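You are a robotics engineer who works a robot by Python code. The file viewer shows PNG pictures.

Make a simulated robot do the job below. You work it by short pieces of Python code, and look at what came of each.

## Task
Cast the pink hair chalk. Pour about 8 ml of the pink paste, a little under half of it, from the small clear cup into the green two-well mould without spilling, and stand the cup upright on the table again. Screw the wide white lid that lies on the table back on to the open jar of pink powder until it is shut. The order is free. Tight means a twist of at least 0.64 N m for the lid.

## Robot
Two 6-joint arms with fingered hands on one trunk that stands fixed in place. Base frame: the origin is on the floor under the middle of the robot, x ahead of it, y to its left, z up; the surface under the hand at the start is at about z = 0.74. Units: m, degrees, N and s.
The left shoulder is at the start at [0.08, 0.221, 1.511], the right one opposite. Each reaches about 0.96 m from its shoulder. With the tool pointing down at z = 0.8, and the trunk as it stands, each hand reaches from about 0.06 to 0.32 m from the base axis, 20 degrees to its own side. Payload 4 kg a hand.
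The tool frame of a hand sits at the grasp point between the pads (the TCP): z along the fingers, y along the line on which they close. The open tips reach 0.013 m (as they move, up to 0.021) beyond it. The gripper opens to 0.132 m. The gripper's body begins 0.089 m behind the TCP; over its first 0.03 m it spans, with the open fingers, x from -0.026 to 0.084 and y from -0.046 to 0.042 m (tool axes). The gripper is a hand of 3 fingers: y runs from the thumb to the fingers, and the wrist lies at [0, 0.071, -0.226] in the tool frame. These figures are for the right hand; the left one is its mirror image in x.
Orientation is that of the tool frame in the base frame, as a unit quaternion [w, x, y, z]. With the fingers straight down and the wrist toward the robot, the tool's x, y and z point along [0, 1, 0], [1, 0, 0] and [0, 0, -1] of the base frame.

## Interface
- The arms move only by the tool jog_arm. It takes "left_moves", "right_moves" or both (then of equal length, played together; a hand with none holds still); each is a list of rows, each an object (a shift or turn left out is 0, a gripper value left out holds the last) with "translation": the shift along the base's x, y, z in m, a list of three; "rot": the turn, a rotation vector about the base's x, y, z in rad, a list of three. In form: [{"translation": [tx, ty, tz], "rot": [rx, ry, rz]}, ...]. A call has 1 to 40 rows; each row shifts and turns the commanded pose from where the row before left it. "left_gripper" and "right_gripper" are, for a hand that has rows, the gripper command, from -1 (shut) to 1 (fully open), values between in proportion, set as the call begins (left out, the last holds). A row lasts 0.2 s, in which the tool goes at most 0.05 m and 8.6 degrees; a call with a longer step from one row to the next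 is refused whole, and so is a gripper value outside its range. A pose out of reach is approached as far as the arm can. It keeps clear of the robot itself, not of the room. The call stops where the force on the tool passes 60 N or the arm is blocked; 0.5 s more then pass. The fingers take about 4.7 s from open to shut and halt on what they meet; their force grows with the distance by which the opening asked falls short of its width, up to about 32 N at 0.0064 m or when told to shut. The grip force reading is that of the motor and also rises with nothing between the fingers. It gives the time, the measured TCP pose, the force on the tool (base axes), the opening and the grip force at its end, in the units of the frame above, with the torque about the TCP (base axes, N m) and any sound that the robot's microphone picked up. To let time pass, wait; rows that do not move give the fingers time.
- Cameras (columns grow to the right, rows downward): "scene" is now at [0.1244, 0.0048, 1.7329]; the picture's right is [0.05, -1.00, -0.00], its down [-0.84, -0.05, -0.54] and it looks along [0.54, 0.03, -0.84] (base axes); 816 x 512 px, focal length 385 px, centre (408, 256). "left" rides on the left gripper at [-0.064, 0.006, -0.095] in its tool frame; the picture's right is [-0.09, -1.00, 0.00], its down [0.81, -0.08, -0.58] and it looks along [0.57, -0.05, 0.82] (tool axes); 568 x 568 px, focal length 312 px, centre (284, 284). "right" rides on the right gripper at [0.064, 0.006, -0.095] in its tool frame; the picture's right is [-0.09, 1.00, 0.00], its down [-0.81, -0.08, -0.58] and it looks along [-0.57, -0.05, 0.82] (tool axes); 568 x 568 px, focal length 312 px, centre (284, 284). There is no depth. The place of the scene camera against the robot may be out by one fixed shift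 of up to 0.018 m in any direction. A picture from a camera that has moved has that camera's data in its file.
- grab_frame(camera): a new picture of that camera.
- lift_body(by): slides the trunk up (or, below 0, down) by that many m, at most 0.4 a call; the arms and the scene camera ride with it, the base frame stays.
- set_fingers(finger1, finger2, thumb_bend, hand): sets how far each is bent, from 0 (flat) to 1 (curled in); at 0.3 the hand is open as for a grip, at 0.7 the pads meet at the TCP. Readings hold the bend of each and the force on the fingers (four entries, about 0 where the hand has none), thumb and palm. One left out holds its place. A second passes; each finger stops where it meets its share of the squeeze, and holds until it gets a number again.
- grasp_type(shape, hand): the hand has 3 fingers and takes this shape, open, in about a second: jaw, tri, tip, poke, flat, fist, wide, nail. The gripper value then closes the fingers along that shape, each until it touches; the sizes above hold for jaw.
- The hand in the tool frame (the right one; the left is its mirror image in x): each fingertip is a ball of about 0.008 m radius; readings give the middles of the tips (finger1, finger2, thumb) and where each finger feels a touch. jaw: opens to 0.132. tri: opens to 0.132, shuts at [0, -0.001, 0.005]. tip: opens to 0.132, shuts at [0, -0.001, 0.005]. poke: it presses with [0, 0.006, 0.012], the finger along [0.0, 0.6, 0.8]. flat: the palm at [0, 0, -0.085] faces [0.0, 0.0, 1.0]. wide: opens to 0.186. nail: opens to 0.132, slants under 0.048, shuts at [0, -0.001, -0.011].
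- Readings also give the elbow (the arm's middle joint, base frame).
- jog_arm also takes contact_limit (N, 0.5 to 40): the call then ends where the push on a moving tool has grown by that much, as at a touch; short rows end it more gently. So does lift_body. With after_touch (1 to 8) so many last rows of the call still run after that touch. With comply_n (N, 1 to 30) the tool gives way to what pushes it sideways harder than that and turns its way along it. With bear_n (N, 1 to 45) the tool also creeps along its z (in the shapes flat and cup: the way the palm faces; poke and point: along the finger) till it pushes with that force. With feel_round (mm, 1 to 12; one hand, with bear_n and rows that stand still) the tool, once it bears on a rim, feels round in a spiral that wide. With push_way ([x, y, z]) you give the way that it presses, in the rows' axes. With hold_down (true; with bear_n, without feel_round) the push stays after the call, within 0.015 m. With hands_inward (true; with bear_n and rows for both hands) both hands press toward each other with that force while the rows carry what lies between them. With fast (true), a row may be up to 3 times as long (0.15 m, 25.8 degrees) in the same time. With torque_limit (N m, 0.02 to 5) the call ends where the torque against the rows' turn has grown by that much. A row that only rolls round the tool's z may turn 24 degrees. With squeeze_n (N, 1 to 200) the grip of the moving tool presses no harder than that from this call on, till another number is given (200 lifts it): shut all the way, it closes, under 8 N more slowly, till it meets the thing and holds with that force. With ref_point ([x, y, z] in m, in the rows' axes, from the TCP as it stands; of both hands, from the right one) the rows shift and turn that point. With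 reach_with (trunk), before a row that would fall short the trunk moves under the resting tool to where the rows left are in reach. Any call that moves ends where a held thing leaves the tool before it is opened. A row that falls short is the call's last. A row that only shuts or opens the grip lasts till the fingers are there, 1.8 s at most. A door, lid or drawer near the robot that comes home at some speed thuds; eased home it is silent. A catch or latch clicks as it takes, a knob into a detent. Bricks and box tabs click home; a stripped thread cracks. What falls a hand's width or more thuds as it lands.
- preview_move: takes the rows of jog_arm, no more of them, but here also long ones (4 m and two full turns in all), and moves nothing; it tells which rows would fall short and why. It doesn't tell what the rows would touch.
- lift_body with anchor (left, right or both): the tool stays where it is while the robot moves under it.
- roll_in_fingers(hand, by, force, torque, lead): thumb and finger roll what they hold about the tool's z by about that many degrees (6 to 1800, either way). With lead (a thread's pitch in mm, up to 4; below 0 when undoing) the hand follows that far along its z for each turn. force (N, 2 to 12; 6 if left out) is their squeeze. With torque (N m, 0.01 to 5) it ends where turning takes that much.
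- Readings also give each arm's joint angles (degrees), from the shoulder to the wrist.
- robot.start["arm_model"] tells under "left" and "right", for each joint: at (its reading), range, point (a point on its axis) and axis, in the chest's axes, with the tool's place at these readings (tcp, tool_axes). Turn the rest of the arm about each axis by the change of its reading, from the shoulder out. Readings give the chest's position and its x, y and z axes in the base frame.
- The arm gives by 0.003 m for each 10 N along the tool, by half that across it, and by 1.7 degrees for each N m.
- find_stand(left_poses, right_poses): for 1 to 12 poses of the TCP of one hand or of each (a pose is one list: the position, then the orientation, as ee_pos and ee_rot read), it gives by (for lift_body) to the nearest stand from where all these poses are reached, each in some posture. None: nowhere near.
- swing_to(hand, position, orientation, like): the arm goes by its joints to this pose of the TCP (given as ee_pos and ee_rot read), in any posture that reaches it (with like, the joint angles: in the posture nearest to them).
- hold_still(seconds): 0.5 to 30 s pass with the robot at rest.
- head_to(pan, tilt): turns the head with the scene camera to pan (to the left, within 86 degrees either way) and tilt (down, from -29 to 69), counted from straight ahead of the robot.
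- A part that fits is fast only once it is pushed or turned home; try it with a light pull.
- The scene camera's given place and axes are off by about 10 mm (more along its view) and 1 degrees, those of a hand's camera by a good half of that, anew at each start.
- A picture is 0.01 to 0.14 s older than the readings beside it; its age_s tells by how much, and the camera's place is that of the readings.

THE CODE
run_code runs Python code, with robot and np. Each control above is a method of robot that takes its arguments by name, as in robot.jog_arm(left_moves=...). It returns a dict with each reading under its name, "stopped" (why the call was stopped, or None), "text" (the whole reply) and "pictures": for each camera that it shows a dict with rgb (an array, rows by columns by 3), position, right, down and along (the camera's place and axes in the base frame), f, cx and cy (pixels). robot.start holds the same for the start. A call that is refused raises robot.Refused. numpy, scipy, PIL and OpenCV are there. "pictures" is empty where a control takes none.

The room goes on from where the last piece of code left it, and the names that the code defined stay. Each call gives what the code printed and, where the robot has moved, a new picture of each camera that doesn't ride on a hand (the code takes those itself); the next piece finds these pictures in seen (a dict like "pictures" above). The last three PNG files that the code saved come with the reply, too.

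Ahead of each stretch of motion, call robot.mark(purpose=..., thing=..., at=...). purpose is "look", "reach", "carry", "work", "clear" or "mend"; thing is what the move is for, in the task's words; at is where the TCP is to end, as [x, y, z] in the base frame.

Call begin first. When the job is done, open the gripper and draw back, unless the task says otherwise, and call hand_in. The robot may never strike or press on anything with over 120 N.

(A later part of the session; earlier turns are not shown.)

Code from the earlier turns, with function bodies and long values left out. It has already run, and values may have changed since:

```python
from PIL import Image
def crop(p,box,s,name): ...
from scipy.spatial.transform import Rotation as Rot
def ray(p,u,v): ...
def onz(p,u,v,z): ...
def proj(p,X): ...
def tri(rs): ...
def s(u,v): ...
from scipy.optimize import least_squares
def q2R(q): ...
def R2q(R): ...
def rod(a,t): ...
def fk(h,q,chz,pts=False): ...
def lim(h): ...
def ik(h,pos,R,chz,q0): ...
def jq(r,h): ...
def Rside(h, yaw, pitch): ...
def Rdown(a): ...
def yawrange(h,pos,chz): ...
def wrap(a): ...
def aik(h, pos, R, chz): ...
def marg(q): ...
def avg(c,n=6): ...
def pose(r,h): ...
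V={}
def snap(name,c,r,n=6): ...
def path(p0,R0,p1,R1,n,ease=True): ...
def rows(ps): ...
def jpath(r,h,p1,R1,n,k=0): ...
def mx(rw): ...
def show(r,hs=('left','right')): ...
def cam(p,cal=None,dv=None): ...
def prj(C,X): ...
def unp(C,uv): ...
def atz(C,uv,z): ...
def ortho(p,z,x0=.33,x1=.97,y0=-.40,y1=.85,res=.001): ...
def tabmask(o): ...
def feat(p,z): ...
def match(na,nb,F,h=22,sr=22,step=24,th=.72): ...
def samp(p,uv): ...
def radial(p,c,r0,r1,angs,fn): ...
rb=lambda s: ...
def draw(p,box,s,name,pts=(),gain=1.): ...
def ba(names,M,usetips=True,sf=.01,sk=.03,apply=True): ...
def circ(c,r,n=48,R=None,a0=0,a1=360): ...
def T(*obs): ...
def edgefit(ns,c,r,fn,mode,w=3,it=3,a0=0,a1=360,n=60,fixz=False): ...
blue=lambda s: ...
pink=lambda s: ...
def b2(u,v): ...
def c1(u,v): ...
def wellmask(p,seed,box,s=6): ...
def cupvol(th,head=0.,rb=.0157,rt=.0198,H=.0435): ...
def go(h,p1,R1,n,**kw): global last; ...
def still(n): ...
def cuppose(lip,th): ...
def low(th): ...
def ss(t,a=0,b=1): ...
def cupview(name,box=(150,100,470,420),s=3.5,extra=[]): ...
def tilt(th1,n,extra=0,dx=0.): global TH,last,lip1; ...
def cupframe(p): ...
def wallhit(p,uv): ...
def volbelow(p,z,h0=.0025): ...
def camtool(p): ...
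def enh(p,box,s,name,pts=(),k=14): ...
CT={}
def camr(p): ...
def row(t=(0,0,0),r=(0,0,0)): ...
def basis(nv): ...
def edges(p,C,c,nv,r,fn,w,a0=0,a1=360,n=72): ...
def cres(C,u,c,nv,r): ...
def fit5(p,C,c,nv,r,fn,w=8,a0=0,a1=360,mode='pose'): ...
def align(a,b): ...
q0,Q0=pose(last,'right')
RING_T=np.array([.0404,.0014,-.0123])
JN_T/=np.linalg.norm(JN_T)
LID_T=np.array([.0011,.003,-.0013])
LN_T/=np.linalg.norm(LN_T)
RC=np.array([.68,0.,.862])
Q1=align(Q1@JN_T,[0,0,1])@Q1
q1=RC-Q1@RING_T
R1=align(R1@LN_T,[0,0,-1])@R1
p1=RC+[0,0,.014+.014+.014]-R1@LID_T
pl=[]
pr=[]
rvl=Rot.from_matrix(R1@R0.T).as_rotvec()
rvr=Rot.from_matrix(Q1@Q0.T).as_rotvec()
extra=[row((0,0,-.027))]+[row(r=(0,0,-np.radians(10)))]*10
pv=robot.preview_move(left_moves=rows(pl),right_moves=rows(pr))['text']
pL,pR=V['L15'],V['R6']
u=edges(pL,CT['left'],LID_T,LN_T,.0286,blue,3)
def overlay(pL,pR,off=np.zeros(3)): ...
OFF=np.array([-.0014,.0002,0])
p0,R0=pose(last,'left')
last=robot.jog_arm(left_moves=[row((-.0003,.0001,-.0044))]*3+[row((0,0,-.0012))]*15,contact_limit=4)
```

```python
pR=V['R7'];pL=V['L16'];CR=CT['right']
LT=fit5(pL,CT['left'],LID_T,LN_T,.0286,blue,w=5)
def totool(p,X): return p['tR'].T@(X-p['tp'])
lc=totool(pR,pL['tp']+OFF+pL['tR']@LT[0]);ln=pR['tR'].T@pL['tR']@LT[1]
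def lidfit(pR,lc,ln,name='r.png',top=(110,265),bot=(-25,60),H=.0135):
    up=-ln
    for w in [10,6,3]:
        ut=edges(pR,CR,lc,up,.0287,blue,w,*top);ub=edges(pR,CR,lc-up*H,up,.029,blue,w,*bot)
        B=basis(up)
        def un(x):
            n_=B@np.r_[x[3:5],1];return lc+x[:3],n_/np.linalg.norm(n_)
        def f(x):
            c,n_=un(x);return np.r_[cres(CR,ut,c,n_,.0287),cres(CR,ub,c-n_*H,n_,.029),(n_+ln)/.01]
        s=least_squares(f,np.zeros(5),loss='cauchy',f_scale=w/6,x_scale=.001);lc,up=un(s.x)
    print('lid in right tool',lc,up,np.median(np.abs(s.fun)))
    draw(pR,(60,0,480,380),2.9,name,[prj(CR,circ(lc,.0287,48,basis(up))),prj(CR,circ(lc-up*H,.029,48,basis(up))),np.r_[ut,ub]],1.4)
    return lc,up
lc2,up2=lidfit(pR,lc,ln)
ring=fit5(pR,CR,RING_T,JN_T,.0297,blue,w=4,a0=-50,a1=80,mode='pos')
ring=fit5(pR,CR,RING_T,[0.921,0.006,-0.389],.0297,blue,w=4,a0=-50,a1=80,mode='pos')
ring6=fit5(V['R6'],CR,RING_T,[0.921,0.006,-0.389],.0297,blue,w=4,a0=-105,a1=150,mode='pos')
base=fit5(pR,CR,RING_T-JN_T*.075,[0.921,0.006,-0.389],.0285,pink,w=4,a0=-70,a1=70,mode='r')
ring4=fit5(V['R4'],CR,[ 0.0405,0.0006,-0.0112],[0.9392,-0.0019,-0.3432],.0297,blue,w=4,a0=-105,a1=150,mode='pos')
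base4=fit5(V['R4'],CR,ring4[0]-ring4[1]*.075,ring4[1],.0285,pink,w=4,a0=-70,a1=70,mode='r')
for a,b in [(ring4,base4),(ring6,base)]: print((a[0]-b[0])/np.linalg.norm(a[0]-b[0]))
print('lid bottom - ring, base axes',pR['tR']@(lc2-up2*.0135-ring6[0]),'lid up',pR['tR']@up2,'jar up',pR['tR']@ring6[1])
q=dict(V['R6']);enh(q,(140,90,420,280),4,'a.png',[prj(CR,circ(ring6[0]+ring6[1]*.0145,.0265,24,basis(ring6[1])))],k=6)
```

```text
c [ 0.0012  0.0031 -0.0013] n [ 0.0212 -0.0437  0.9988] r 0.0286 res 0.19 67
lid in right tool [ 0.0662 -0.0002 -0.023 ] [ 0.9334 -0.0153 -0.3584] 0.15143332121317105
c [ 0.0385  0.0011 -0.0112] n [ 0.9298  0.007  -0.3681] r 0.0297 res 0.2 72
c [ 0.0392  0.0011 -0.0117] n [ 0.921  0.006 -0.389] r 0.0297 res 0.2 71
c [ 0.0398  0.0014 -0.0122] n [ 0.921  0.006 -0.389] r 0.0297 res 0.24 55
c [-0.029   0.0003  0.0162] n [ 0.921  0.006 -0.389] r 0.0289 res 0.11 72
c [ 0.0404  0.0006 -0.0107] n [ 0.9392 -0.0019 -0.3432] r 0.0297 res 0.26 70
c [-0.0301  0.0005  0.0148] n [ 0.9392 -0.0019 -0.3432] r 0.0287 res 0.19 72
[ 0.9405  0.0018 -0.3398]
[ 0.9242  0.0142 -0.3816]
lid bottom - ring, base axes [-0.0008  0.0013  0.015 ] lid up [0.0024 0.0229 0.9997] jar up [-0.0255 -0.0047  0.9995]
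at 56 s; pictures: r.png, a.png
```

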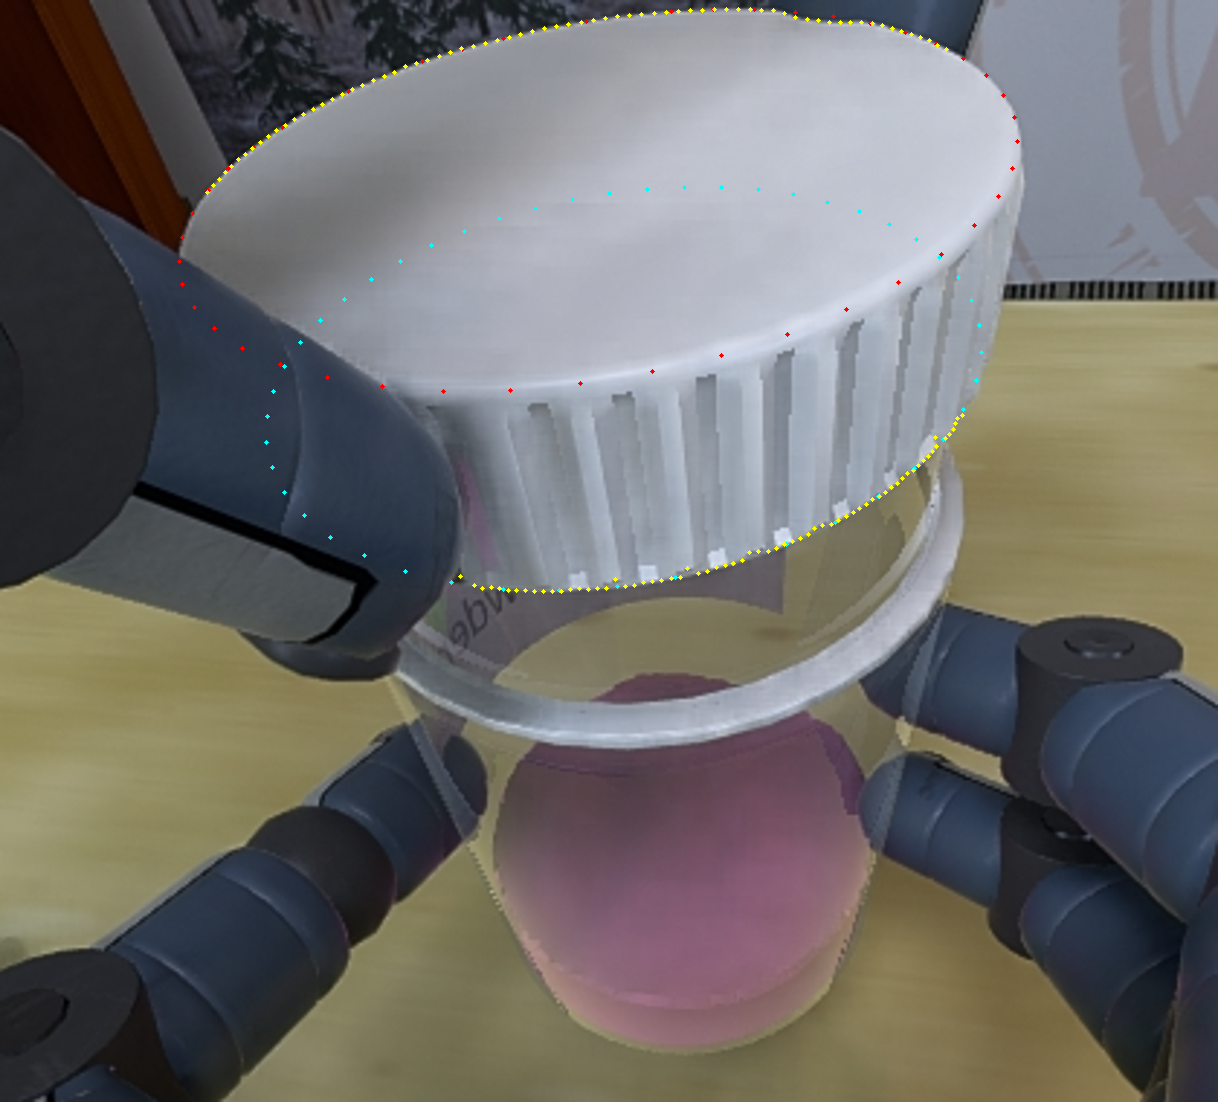

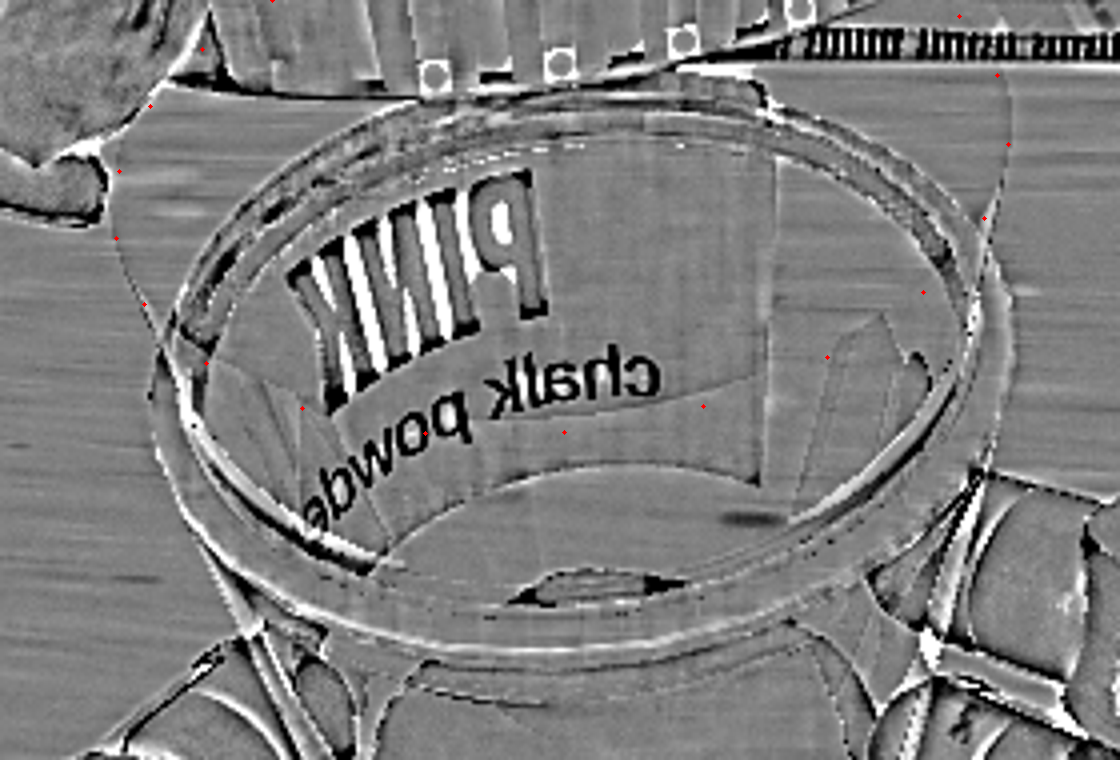

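```python
RING_T=np.array([.0398,.0013,-.0122]);JN_T=np.array([.9235,.010,-.3835]);JN_T/=np.linalg.norm(JN_T)
p0,R0=pose(last,'left');q0,Q0=pose(last,'right')
jup=Q0@JN_T;dR=align(Q0@up2*.7+.3*np.array([-.004,0,1]),jup);rv=Rot.from_matrix(dR).as_rotvec();print(jup,np.degrees(rv))
piv=R0@(LID_T+LN_T*.0135);dt=piv-dR@piv+np.array([.0005,-.0014,.0003])
last=robot.jog_arm(left_moves=[row(dt/2,rv/2)]*2+[row(-jup*.001)]*13,contact_limit=5);show(last)
def lidstate(tag,top=(110,265),bot=(-25,60)):
    pL=snap('L'+tag,'left',last,3);pR=snap('R'+tag,'right',last,4)
    LT=fit5(pL,CT['left'],LID_T,LN_T,.0286,blue,w=7)
    lc=totool(pR,pL['tp']+pL['tR']@LT[0]);ln=pR['tR'].T@pL['tR']@LT[1]
    c,u=lidfit(pR,lc,ln,top=top,bot=bot);d=c-u*.0135-RING_T;h=d@JN_T
    print('lid bottom over ring',round(h,4),'offset',pR['tR']@(d-h*JN_T),'tilt vec',pR['tR']@(u-JN_T))
    return c,u,LT
st=lidstate('17')
```

```text
[-0.0187 -0.0074  0.9998] [ 1.3416 -1.1005  0.017 ]
t 59.5 stopped stopped in row 14 (left hand): the force on the tool changed by as much as was asked; the commanded pose now lies on the row's line, as far along as the tool got chest [0.0031, 0.0006, 1.2706] {}
left ee_pos=[0.6825, -0.0022, 0.877] ee_rot=[-0.002, -0.47, 0.883, 0.014] ft_force=[-0.6, 0.2, -0.1] torque=[-0.02, 0.01, 0.0] grip_width=0.0504 grasp_force=31.9 bend=[0.55, 0.54, 0.55] finger forces=[15.8, 16.0, 0.0, 0.1, 30.5, 0.0] fingertips=[[-0.0125, 0.0326, 0.0046], [0.0126, 0.0344, 0.005], [0.0001, -0.0312, 0.0024]] joint angles=[-19.1, 36.1, 0.0, 79.8, 8.8, -78.2, 166.2]
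right ee_pos=[0.6772, -0.0005, 0.8155] ee_rot=[-0.055, 0.821, 0.089, 0.561] ft_force=[1.3, -0.2, -2.2] torque=[0.04, 0.03, -0.01] grip_width=0.0521 grasp_force=32.3 bend=[0.55, 0.54, 0.54] finger forces=[16.3, 16.0, 0.1, 0.0, 32.4, 0.1] fingertips=[[0.0121, 0.0341, 0.0047], [-0.0113, 0.0346, 0.0042], [-0.0002, -0.0334, 0.0037]] joint angles=[-15.0, 5.5, 0.0, 90.5, 59.2, -44.5, 40.7]
c [ 0.0012  0.0027 -0.0014] n [ 0.0134 -0.0348  0.9993] r 0.0286 res 0.22 66
lid in right tool [ 0.0598  0.0017 -0.0209] [ 0.9272  0.0153 -0.3743] 0.15435105734123128
lid bottom over ring 0.0083 offset [-0.0005 -0.0002 -0.    ] tilt vec [ 0.0108 -0.0031  0.0001]
at 59 s; pictures: scene, r.png
```

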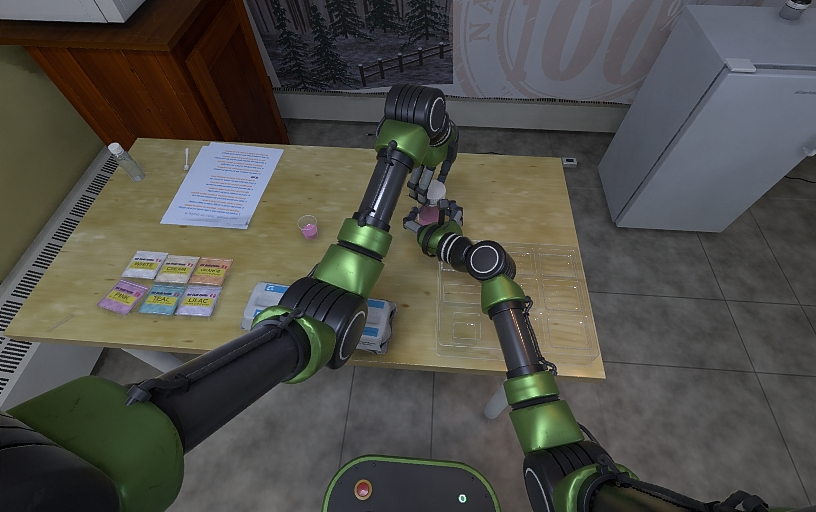

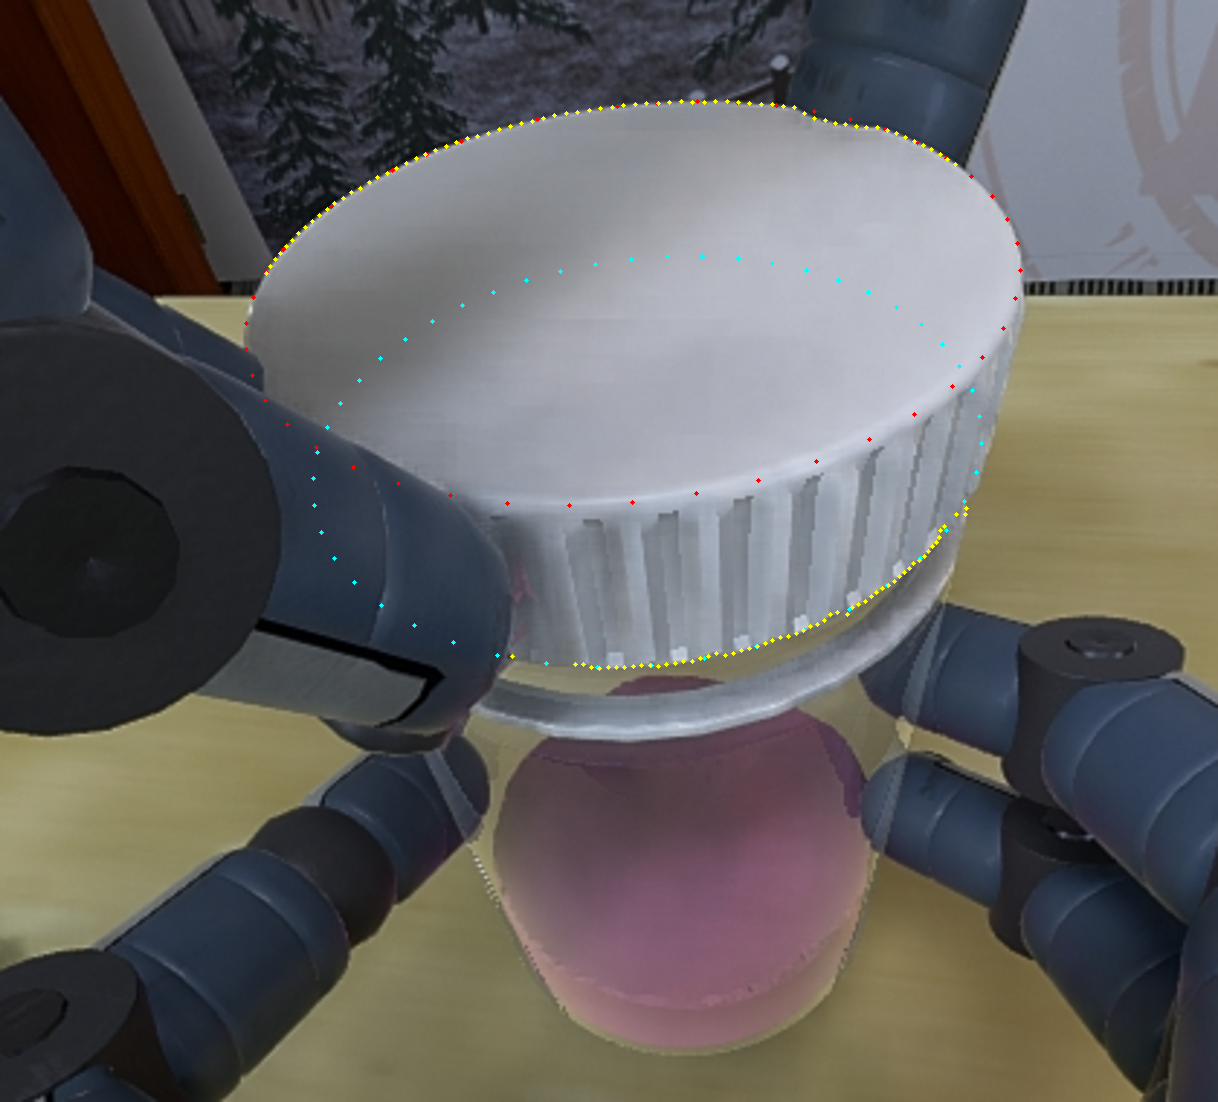

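```python
LID_T=np.array([.0012,.0028,-.0014])
def azim(r): y=pose(r,'left')[1][:,1];return np.degrees(np.arctan2(y[1],y[0]))
def turnrows(degs,piv_t=None,dz=0.):
    p0,R0=pose(last,'left');c=p0+R0@(LID_T if piv_t is None else piv_t);ps=[];cum=np.r_[0,np.cumsum(degs)]
    for d in cum:
        Rr=rod(JUP,np.radians(d));ps.append((c+Rr@(p0-c)+JUP*dz*d/cum[-1],Rr@R0))
    return rows(ps)
JUP=pose(last,'right')[1]@(JN_T+st[1]);JUP/=np.linalg.norm(JUP);print(JUP,azim(last))
rw=turnrows([-3,-6]+[-7.5]*10+[-6,-3])
pv=robot.preview_move(left_moves=rw)['text'];print(pv)
if 'every row' in pv:
    robot.mark(purpose='work',thing='wide white lid',at=(pose(last,'left')[0]+np.sum([r['translation'] for r in rw],0)).tolist())
    last=robot.jog_arm(left_moves=rw,bear_n=5,torque_limit=.35);show(last);print(azim(last))
    print([l for l in last['text'].split('\n') if not l.startswith(('left_','right_','chest','head','trunk'))])
    st=lidstate('18',top=(110,250),bot=(-60,10))
    draw(V['L18'],(0,0,568,568),1.8,'l.png',[],1.3)
```

```text
[-0.0147 -0.0063  0.9999] 146.0579625761019
every row is in reach
left fingertips at the last pose, as now bent (base frame): [[0.708, 0.015, 0.873], [0.69, 0.031, 0.873], [0.66, -0.029, 0.872]]
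t 62.7 stopped None chest [0.0035, 0.0006, 1.2706] {}
left ee_pos=[0.678, -0.005, 0.8739] ee_rot=[0.009, 0.316, 0.948, 0.016] ft_force=[-1.5, -0.4, 4.6] torque=[-0.04, 0.04, 0.04] grip_width=0.0505 grasp_force=32.5 bend=[0.55, 0.54, 0.55] finger forces=[15.4, 15.6, 0.0, 0.0, 31.9, 0.0] fingertips=[[-0.0125, 0.0326, 0.0046], [0.0126, 0.0344, 0.005], [0.0001, -0.0312, 0.0024]] joint angles=[-15.4, 50.5, 0.0, 53.0, 38.6, -113.2, 80.9]
right ee_pos=[0.6764, -0.0011, 0.8133] ee_rot=[-0.055, 0.822, 0.088, 0.561] ft_force=[1.9, 1.1, -5.5] torque=[0.02, 0.0, -0.07] grip_width=0.0521 grasp_force=31.9 bend=[0.55, 0.54, 0.54] finger forces=[15.8, 15.6, 0.1, 0.0, 32.0, 0.1] fingertips=[[0.0121, 0.0341, 0.0047], [-0.0113, 0.0346, 0.0042], [-0.0002, -0.0334, 0.0037]] joint angles=[-15.0, 5.5, 0.0, 90.4, 59.1, -44.4, 40.6]
53.13729986065852
['t: 62.7', "left joints allow a turn about the tool's z of: [0.0, -100.0]"]
c [ 0.0013  0.0021 -0.0017] n [ 0.0097 -0.0227  0.9997] r 0.0286 res 0.16 71
lid in right tool [ 0.0586  0.0013 -0.0208] [ 0.9244  0.0096 -0.3814] 0.12824288003675754
lid bottom over ring 0.0071 offset [-0.0008 -0.     -0.    ] tilt vec [0.0021 0.0008 0.    ]
at 63 s; pictures: scene, r.png, l.png
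```

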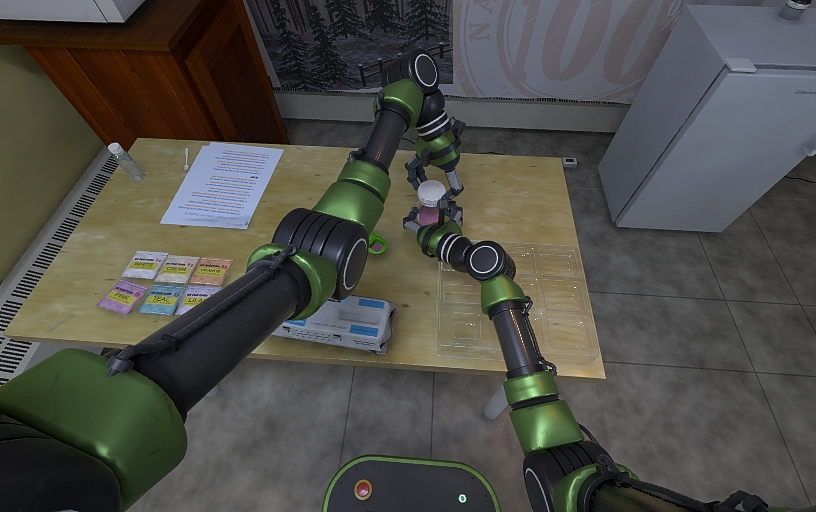

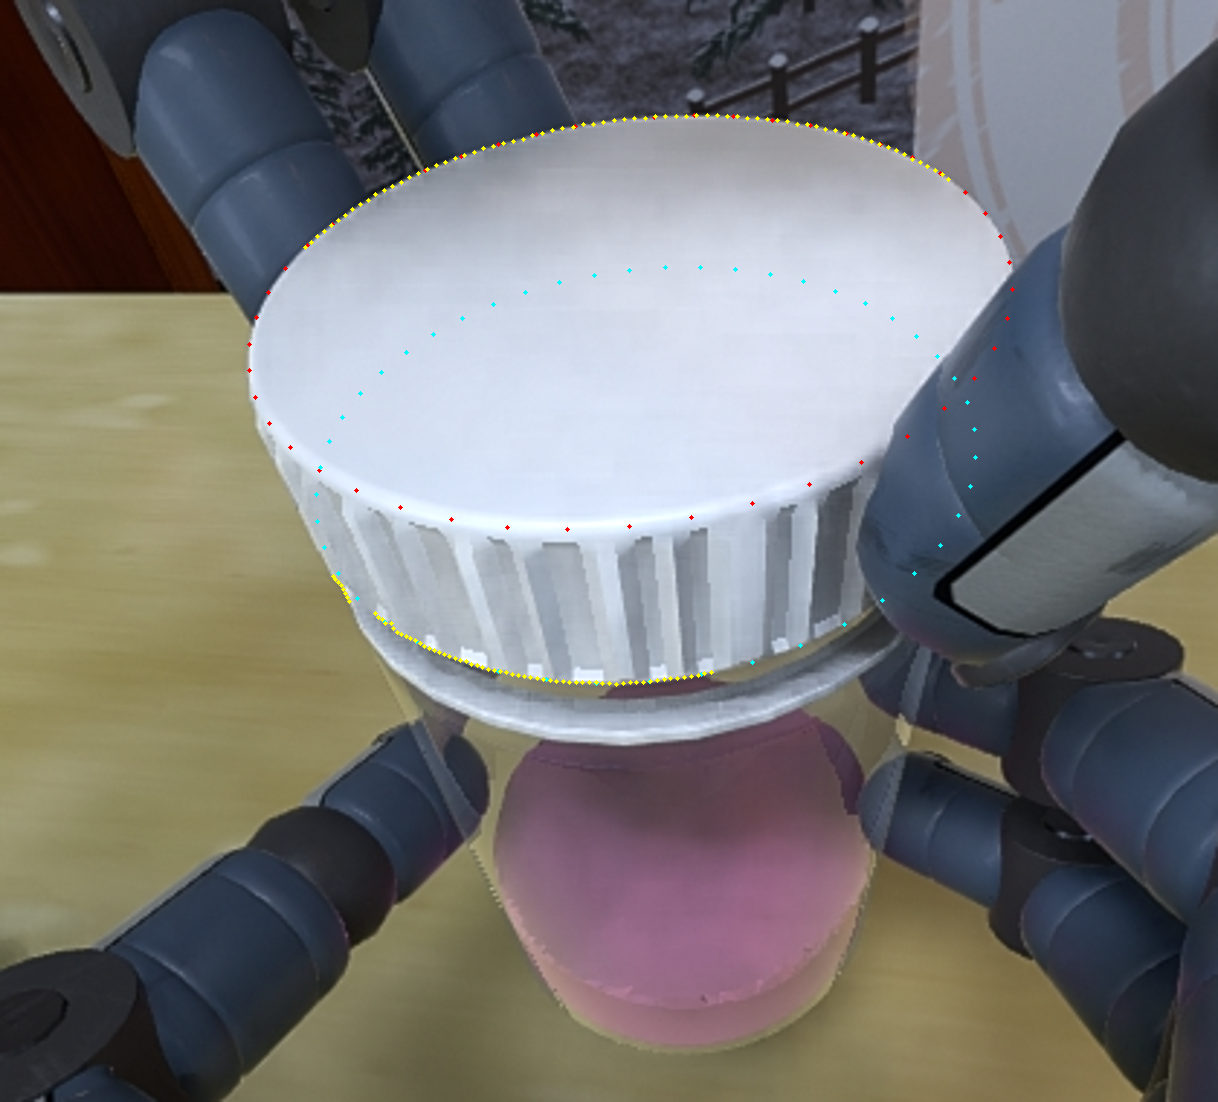

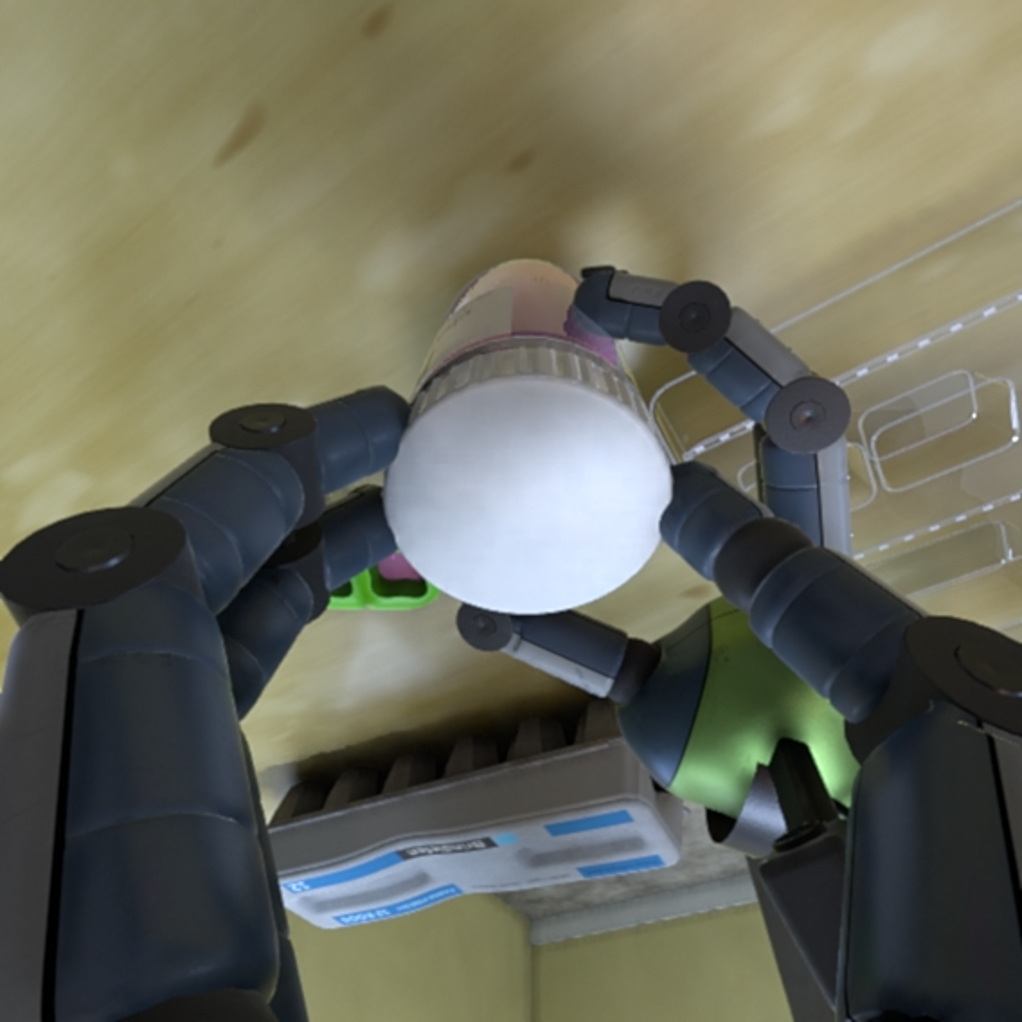

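```python
def brief(r):
    print('t',r['t'],r['stopped'],'az',round(azim(r),1),'L',r['left_ee_pos'],r['left_ft_force'],r['left_torque'],r['left_grip_width'],r['left_finger forces'],'R',r['right_ee_pos'],r['right_ft_force'],r['right_torque'],[l for l in r['text'].split('\n') if not l.startswith(('left','right','chest','head','trunk','t:'))])
def regrip(az=146.):
    global last
    robot.mark(purpose='work',thing='wide white lid',at=[.6825,-.002,float(last['left_ee_pos'][2])])
    last=robot.jog_arm(left_moves=still(1),left_gripper=0.07);brief(last)
    assert last['left_grip_width']>.066
    p=snap('Lx','left',last,2);c,_,_=fit5(p,CT['left'],LID_T,[0.005,-.02,1.]/np.linalg.norm([0.005,-.02,1.]),.0286,blue,w=10,mode='pos')
    assert np.linalg.norm(c-LID_T)<.006
    tot=az-azim(last);w=np.array([.5,.9]+[1]*9+[.9,.5]);cum=np.r_[0,np.cumsum(w)]/w.sum()
    p0,R0=pose(last,'left');cw=p0+R0@c;goal=np.array([.0008,.0022,-.0003])
    ps=[]
    for s_ in cum:
        R=rod(JUP,np.radians(tot*s_))@R0;ps.append((cw-R@(c+(goal-c)*min(1,2*s_)),R))
    last=robot.jog_arm(left_moves=rows(ps));brief(last)
    assert last['stopped'] is None
    p=snap('Ly','left',last,2);c,_,_=fit5(p,CT['left'],goal,[0.005,-.02,1.]/np.linalg.norm([0.005,-.02,1.]),.0286,blue,w=10,mode='pos')
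    e=pose(last,'left')[1]@(c-goal);assert np.linalg.norm(e)<.005
    if np.linalg.norm(e)>.001: last=robot.jog_arm(left_moves=[row(e)]+still(5),left_gripper=-1)
    else: last=robot.jog_arm(left_moves=still(1),left_gripper=-1)
    brief(last)
def stroke(degs,tl=.3):
    global last
    rw=turnrows(degs)
    robot.mark(purpose='work',thing='wide white lid',at=(pose(last,'left')[0]+np.sum([r['translation'] for r in rw],0)).tolist())
    last=robot.jog_arm(left_moves=rw,bear_n=4,torque_limit=tl);brief(last)
LID_T=np.array([.0011,.0024,-.0014])
regrip()
stroke([-3,-6]+[-7.5]*10+[-5,-3])
st=lidstate('19',top=(110,250),bot=(-60,10))
```

```text
t 63.9 None az 53.0 L [0.6798, -0.0046, 0.8715] [-0.6, -0.5, -0.8] [-0.04, -0.01, -0.03] 0.0685 [0.1, 0.0, 0.0, 0.0, 0.0, 0.0] R [0.6763, -0.0005, 0.8144] [0.0, -0.2, -0.1] [0.03, 0.0, 0.02] []
c [ 0.0018  0.0005 -0.005 ] n [ 0.005  -0.02    0.9998] r 0.0286 res 0.14 68
t 67.0 None az 146.2 L [0.6804, -0.0032, 0.8772] [0.2, 0.1, -0.5] [0.01, 0.01, 0.01] 0.0685 [0.0, 0.1, 0.0, 0.1, 0.0, 0.1] R [0.6762, -0.0005, 0.8141] [-0.4, 0.2, -0.8] [0.0, 0.02, -0.02] []
c [0.0001 0.0018 0.0005] n [ 0.005  -0.02    0.9998] r 0.0286 res 0.44 69
t 68.6 None az 146.1 L [0.6798, -0.0043, 0.8757] [0.4, -0.5, 0.8] [0.03, -0.03, -0.02] 0.0495 [16.3, 15.6, 0.0, 0.1, 31.8, 0.1] R [0.6761, -0.0003, 0.8144] [0.5, 0.6, 0.9] [-0.04, -0.01, 0.04] []
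t 71.9 None az 54.4 L [0.6794, -0.004, 0.8735] [-0.8, 1.8, 3.4] [0.07, -0.03, 0.04] 0.05 [16.8, 17.6, 0.0, 0.0, 31.9, 0.1] R [0.6766, -0.0016, 0.8135] [-0.5, -2.1, -4.9] [0.06, 0.09, -0.06] []
c [-0.0004  0.002  -0.0018] n [ 0.0257 -0.0287  0.9993] r 0.0286 res 0.17 71
lid in right tool [ 0.0579  0.0017 -0.0197] [ 0.9296  0.0104 -0.3683] 0.1397783509330387
lid bottom over ring 0.0061 offset [-0.0001 -0.0002 -0.    ] tilt vec [0.0161 0.003  0.0002]
at 72 s; pictures: scene, r.png
```

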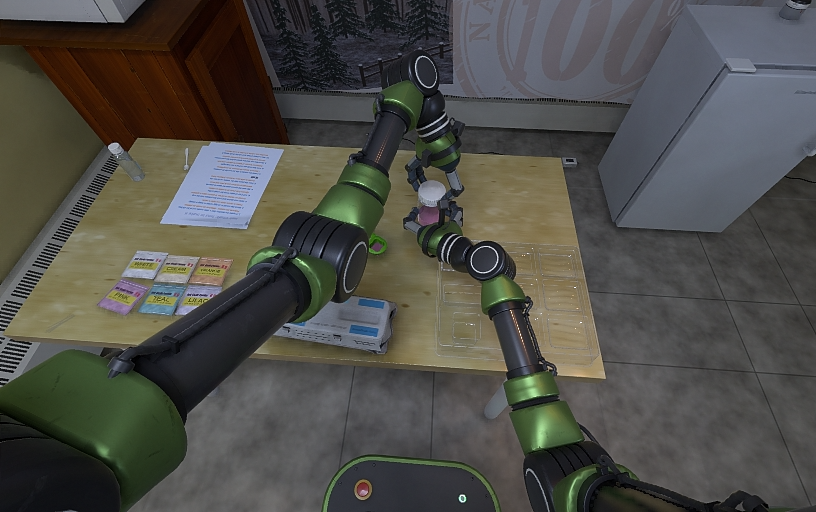

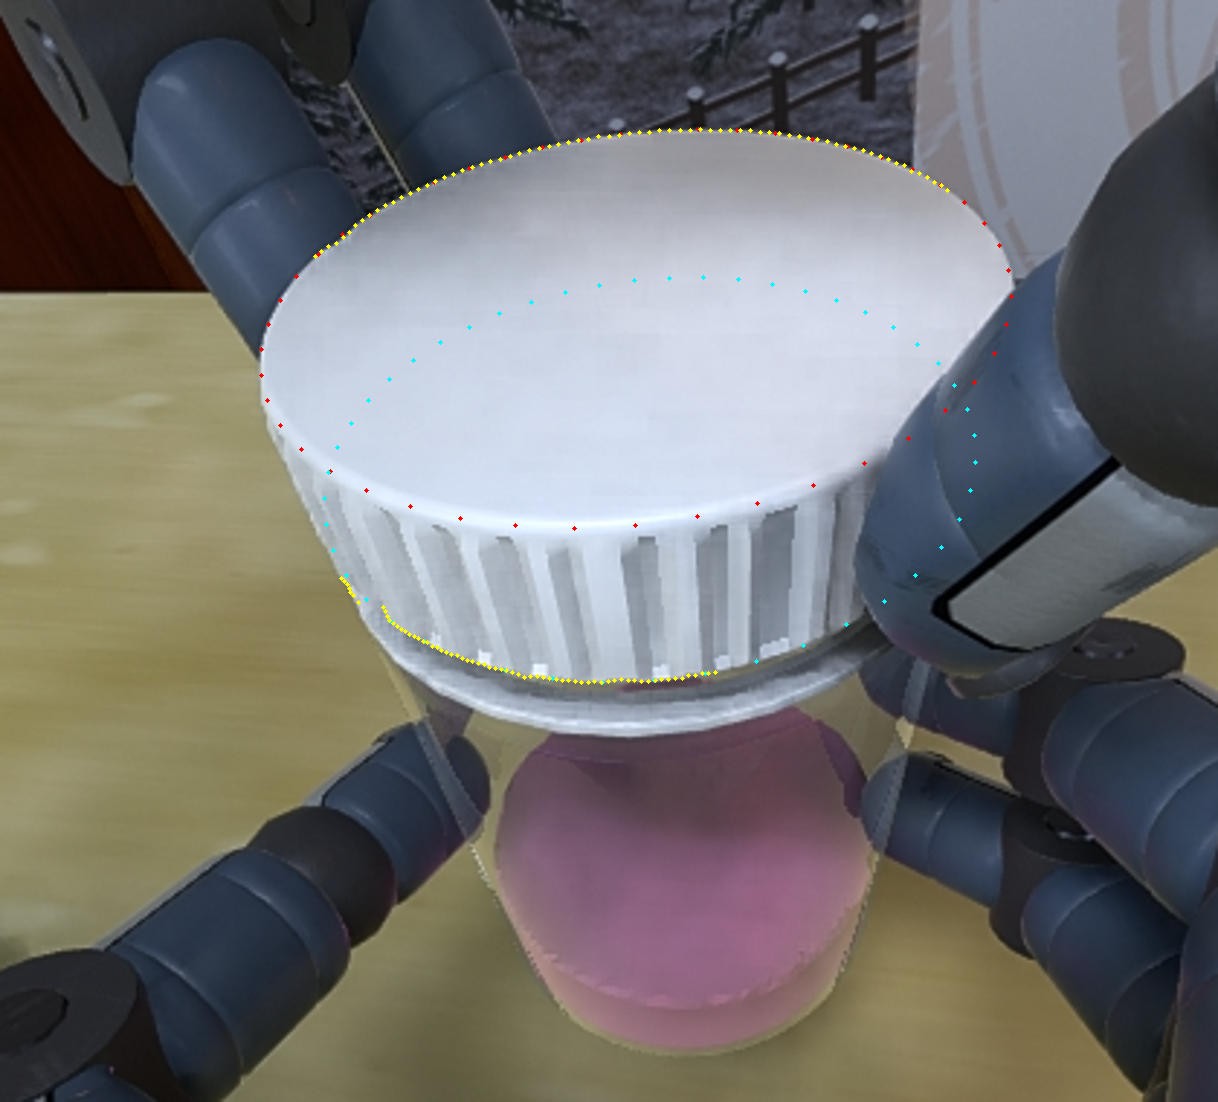

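```python
LID_T=np.array([.0003,.0022,-.0016])
regrip()
stroke([-3,-6]+[-7]*7+[-6,-5,-4,-4,-4,-4,-4,-3],tl=.2)
st=lidstate('20',top=(110,250),bot=(-50,10))
```

```text
t 73.0 None az 54.1 L [0.6776, -0.0049, 0.8721] [-0.5, 0.8, 0.2] [-0.01, 0.02, 0.0] 0.0699 [0.0, 0.1, 0.0, 0.1, 0.0, 0.1] R [0.6755, -0.0018, 0.8151] [-0.1, -0.3, -0.6] [0.01, -0.02, 0.0] []
c [ 0.0013  0.0024 -0.0048] n [ 0.005  -0.02    0.9998] r 0.0286 res 0.11 71
t 76.9 None az 146.0 L [0.6786, -0.0027, 0.8767] [-0.3, -0.7, -0.9] [-0.02, 0.0, 0.01] 0.0699 [0.1, 0.0, 0.1, 0.1, 0.0, 0.0] R [0.6754, -0.0019, 0.8147] [0.0, 0.0, -1.2] [0.02, 0.02, 0.0] []
c [ 0.0003 -0.0001  0.0007] n [ 0.005  -0.02    0.9998] r 0.0286 res 0.34 69
t 79.1 None az 146.0 L [0.6802, -0.0036, 0.8753] [-0.9, 0.6, 0.5] [-0.01, 0.04, 0.09] 0.05 [16.5, 15.8, 0.1, 0.0, 30.5, 0.0] R [0.6757, -0.002, 0.8153] [0.9, -0.5, 1.5] [-0.02, 0.02, -0.02] []
t 82.0 stopped in row 13 (left hand): the torque grew by the amount asked; the commanded pose is now the measured one az 79.7 L [0.6793, -0.0051, 0.8737] [-1.4, 0.8, 0.4] [0.04, 0.0, -0.1] 0.05 [16.8, 15.8, 0.1, 0.0, 31.4, 0.0] R [0.6772, -0.0012, 0.8142] [1.2, -0.5, -2.0] [-0.03, 0.01, 0.07] ['stopped in row 13 (left hand): the torque grew by the amount asked; the commanded pose is now the measured one']
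c [ 0.0001  0.0024 -0.0018] n [ 0.0076 -0.0305  0.9995] r 0.0286 res 0.21 70
lid in right tool [ 0.0572  0.0014 -0.0198] [ 0.9266  0.0069 -0.3759] 0.10874554146014812
lid bottom over ring 0.0054 offset [-0.0004 -0.     -0.    ] tilt vec [0.0074 0.0047 0.0001]
at 82 s; pictures: scene, r.png
```

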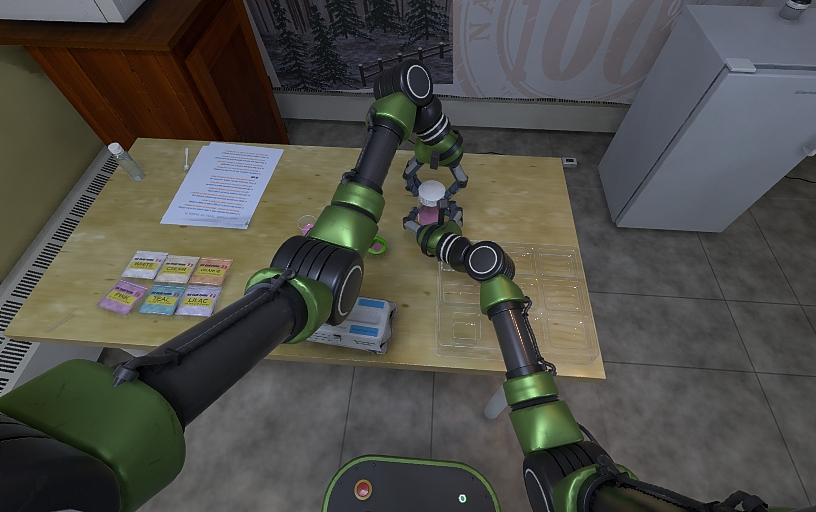

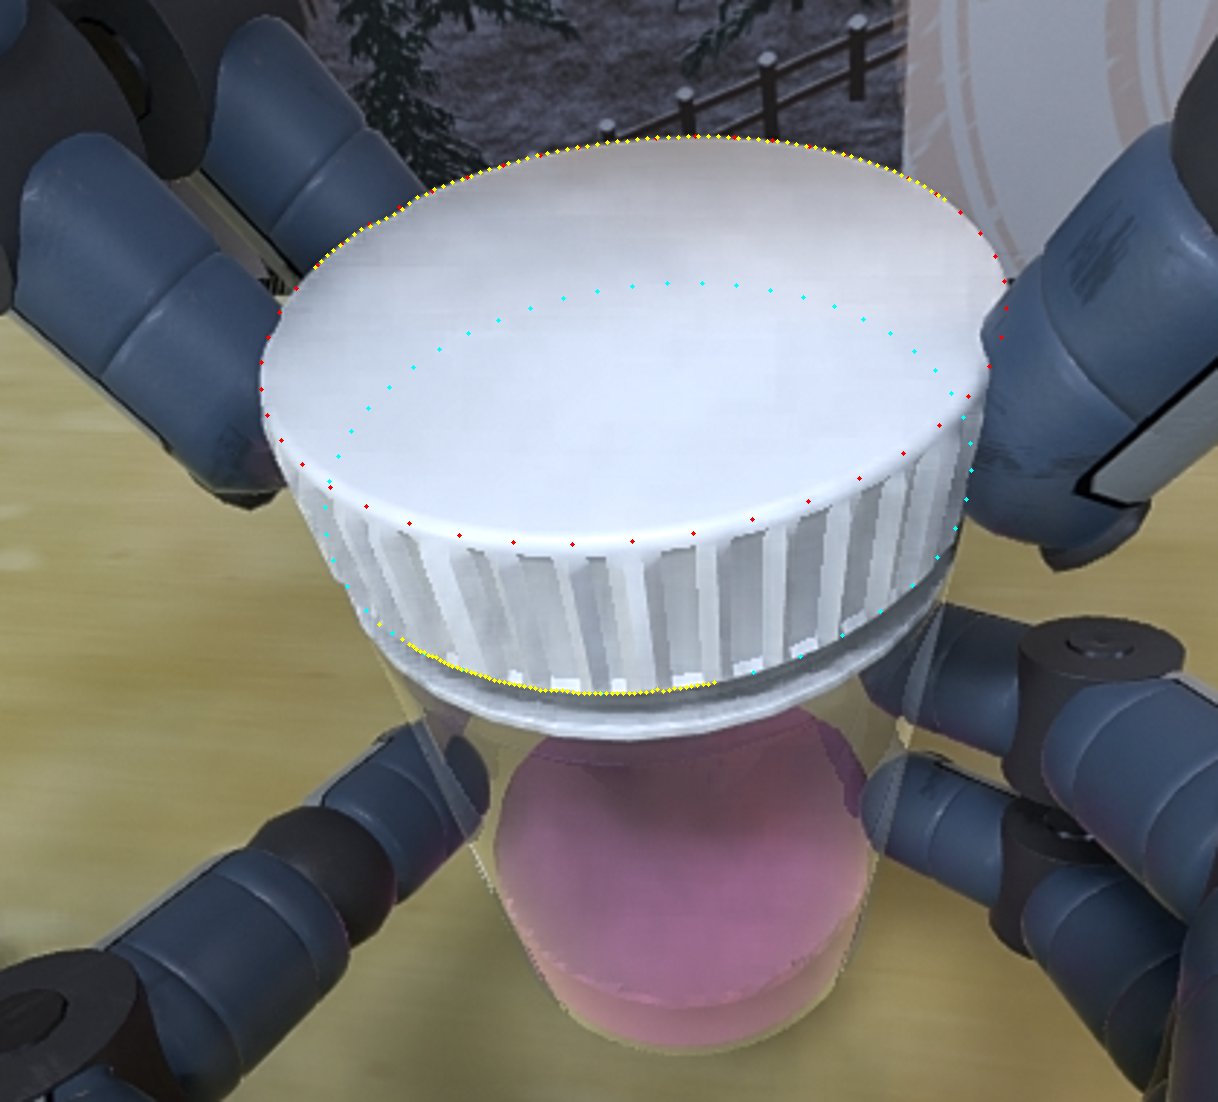

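```python
def tighten(degs,tl=.95,dz=0.):
    global last
    rw=turnrows(degs,dz=dz)
    robot.mark(purpose='work',thing='wide white lid',at=(pose(last,'left')[0]+np.sum([r['translation'] for r in rw],0)).tolist())
    last=robot.jog_arm(left_moves=rw,torque_limit=tl);brief(last)
tighten([-1.2]*6,dz=-.0005)
st=lidstate('21',top=(110,250),bot=(-50,10))
```

```text
t 83.7 None az 73.3 L [0.6783, -0.0051, 0.8719] [-0.9, -0.5, 0.8] [-0.08, 0.06, 0.48] 0.05 [15.7, 18.2, 0.0, 0.1, 34.0, 0.0] R [0.6779, -0.0024, 0.8141] [0.7, 1.8, -1.6] [-0.06, 0.05, -0.51] []
c [-0.0001  0.0021 -0.0018] n [ 0.0102 -0.0288  0.9995] r 0.0286 res 0.2 70
lid in right tool [ 0.0561  0.0016 -0.0242] [ 0.9109  0.0184 -0.4122] 0.32510156813192875
lid bottom over ring 0.0061 offset [-0.0044 -0.0008 -0.0001] tilt vec [-0.0292 -0.0141 -0.0011]
at 84 s; pictures: scene, r.png
```

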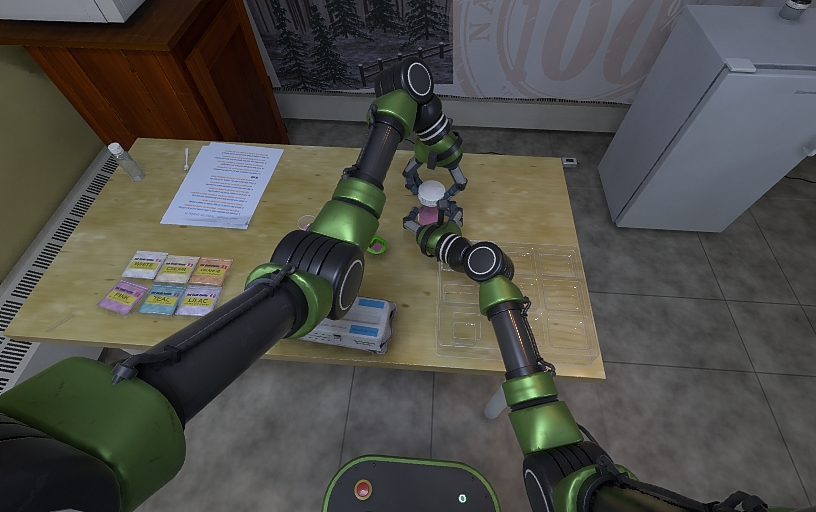

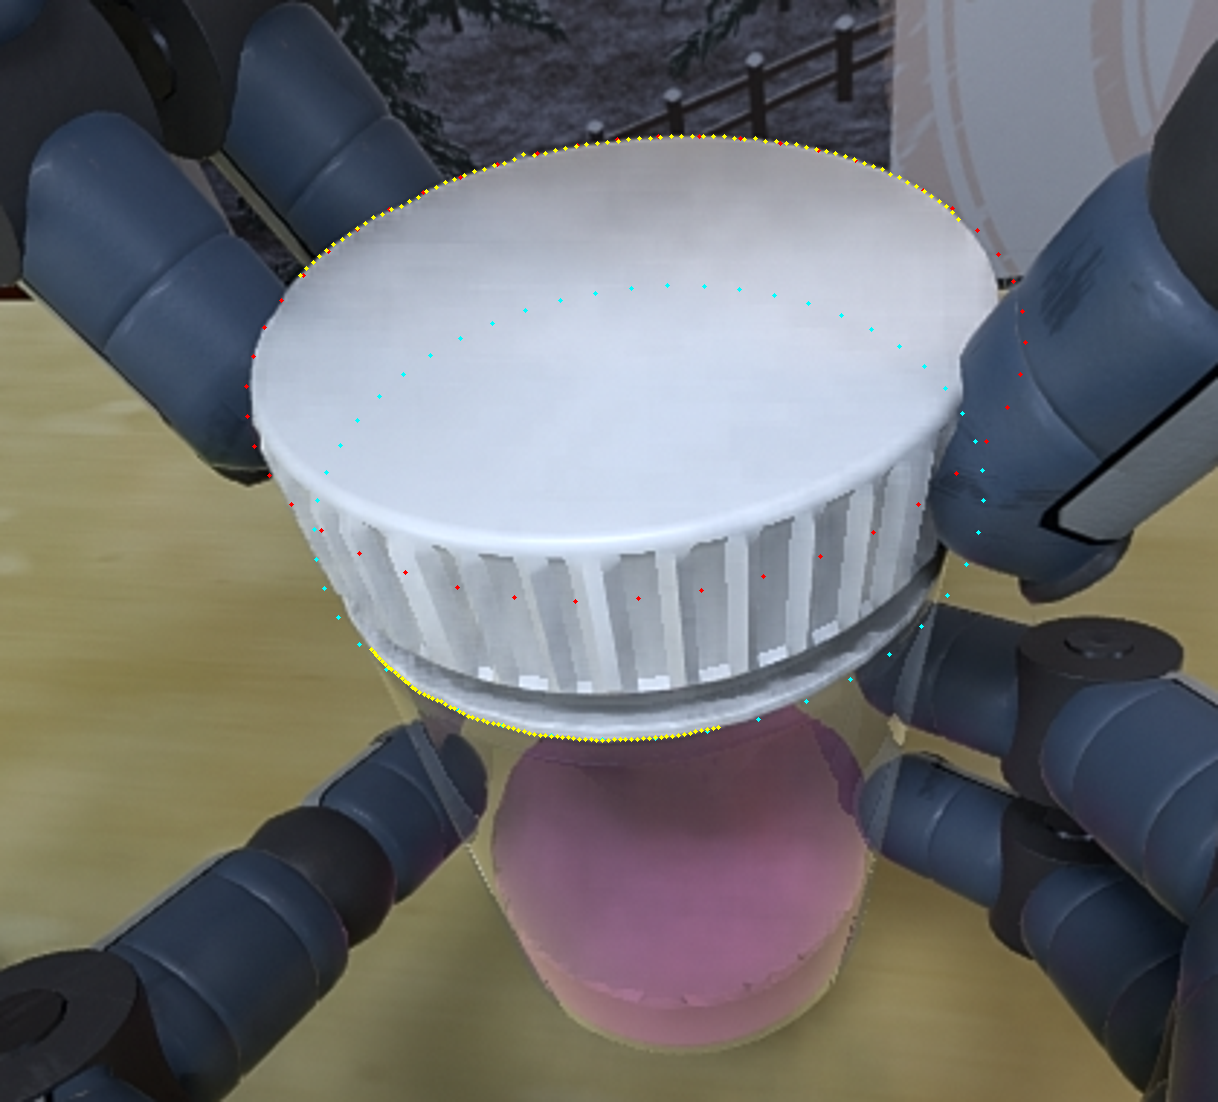

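```python
tighten([-1.0]*4,tl=.55)
p=snap('R22','right',last,4);draw(p,(60,0,480,380),2.9,'r.png',[],1.4)
p=snap('L22','left',last,4)
a=np.hstack([V[n]['rgb'][130:350,180:410] for n in ['L20','L21','L22']]);Image.fromarray(a).resize((a.shape[1]*2,a.shape[0]*2),Image.BICUBIC).save('l.png')
```

```text
t 85.1 None az 69.6 L [0.6801, -0.0049, 0.8715] [-1.4, 0.5, 1.5] [-0.01, 0.0, 0.61] 0.0506 [15.5, 18.9, 0.0, 0.0, 33.9, 0.0] R [0.678, -0.0028, 0.8137] [1.7, -0.3, -2.6] [0.05, 0.04, -0.59] []
at 85 s; pictures: scene, r.png, l.png
```

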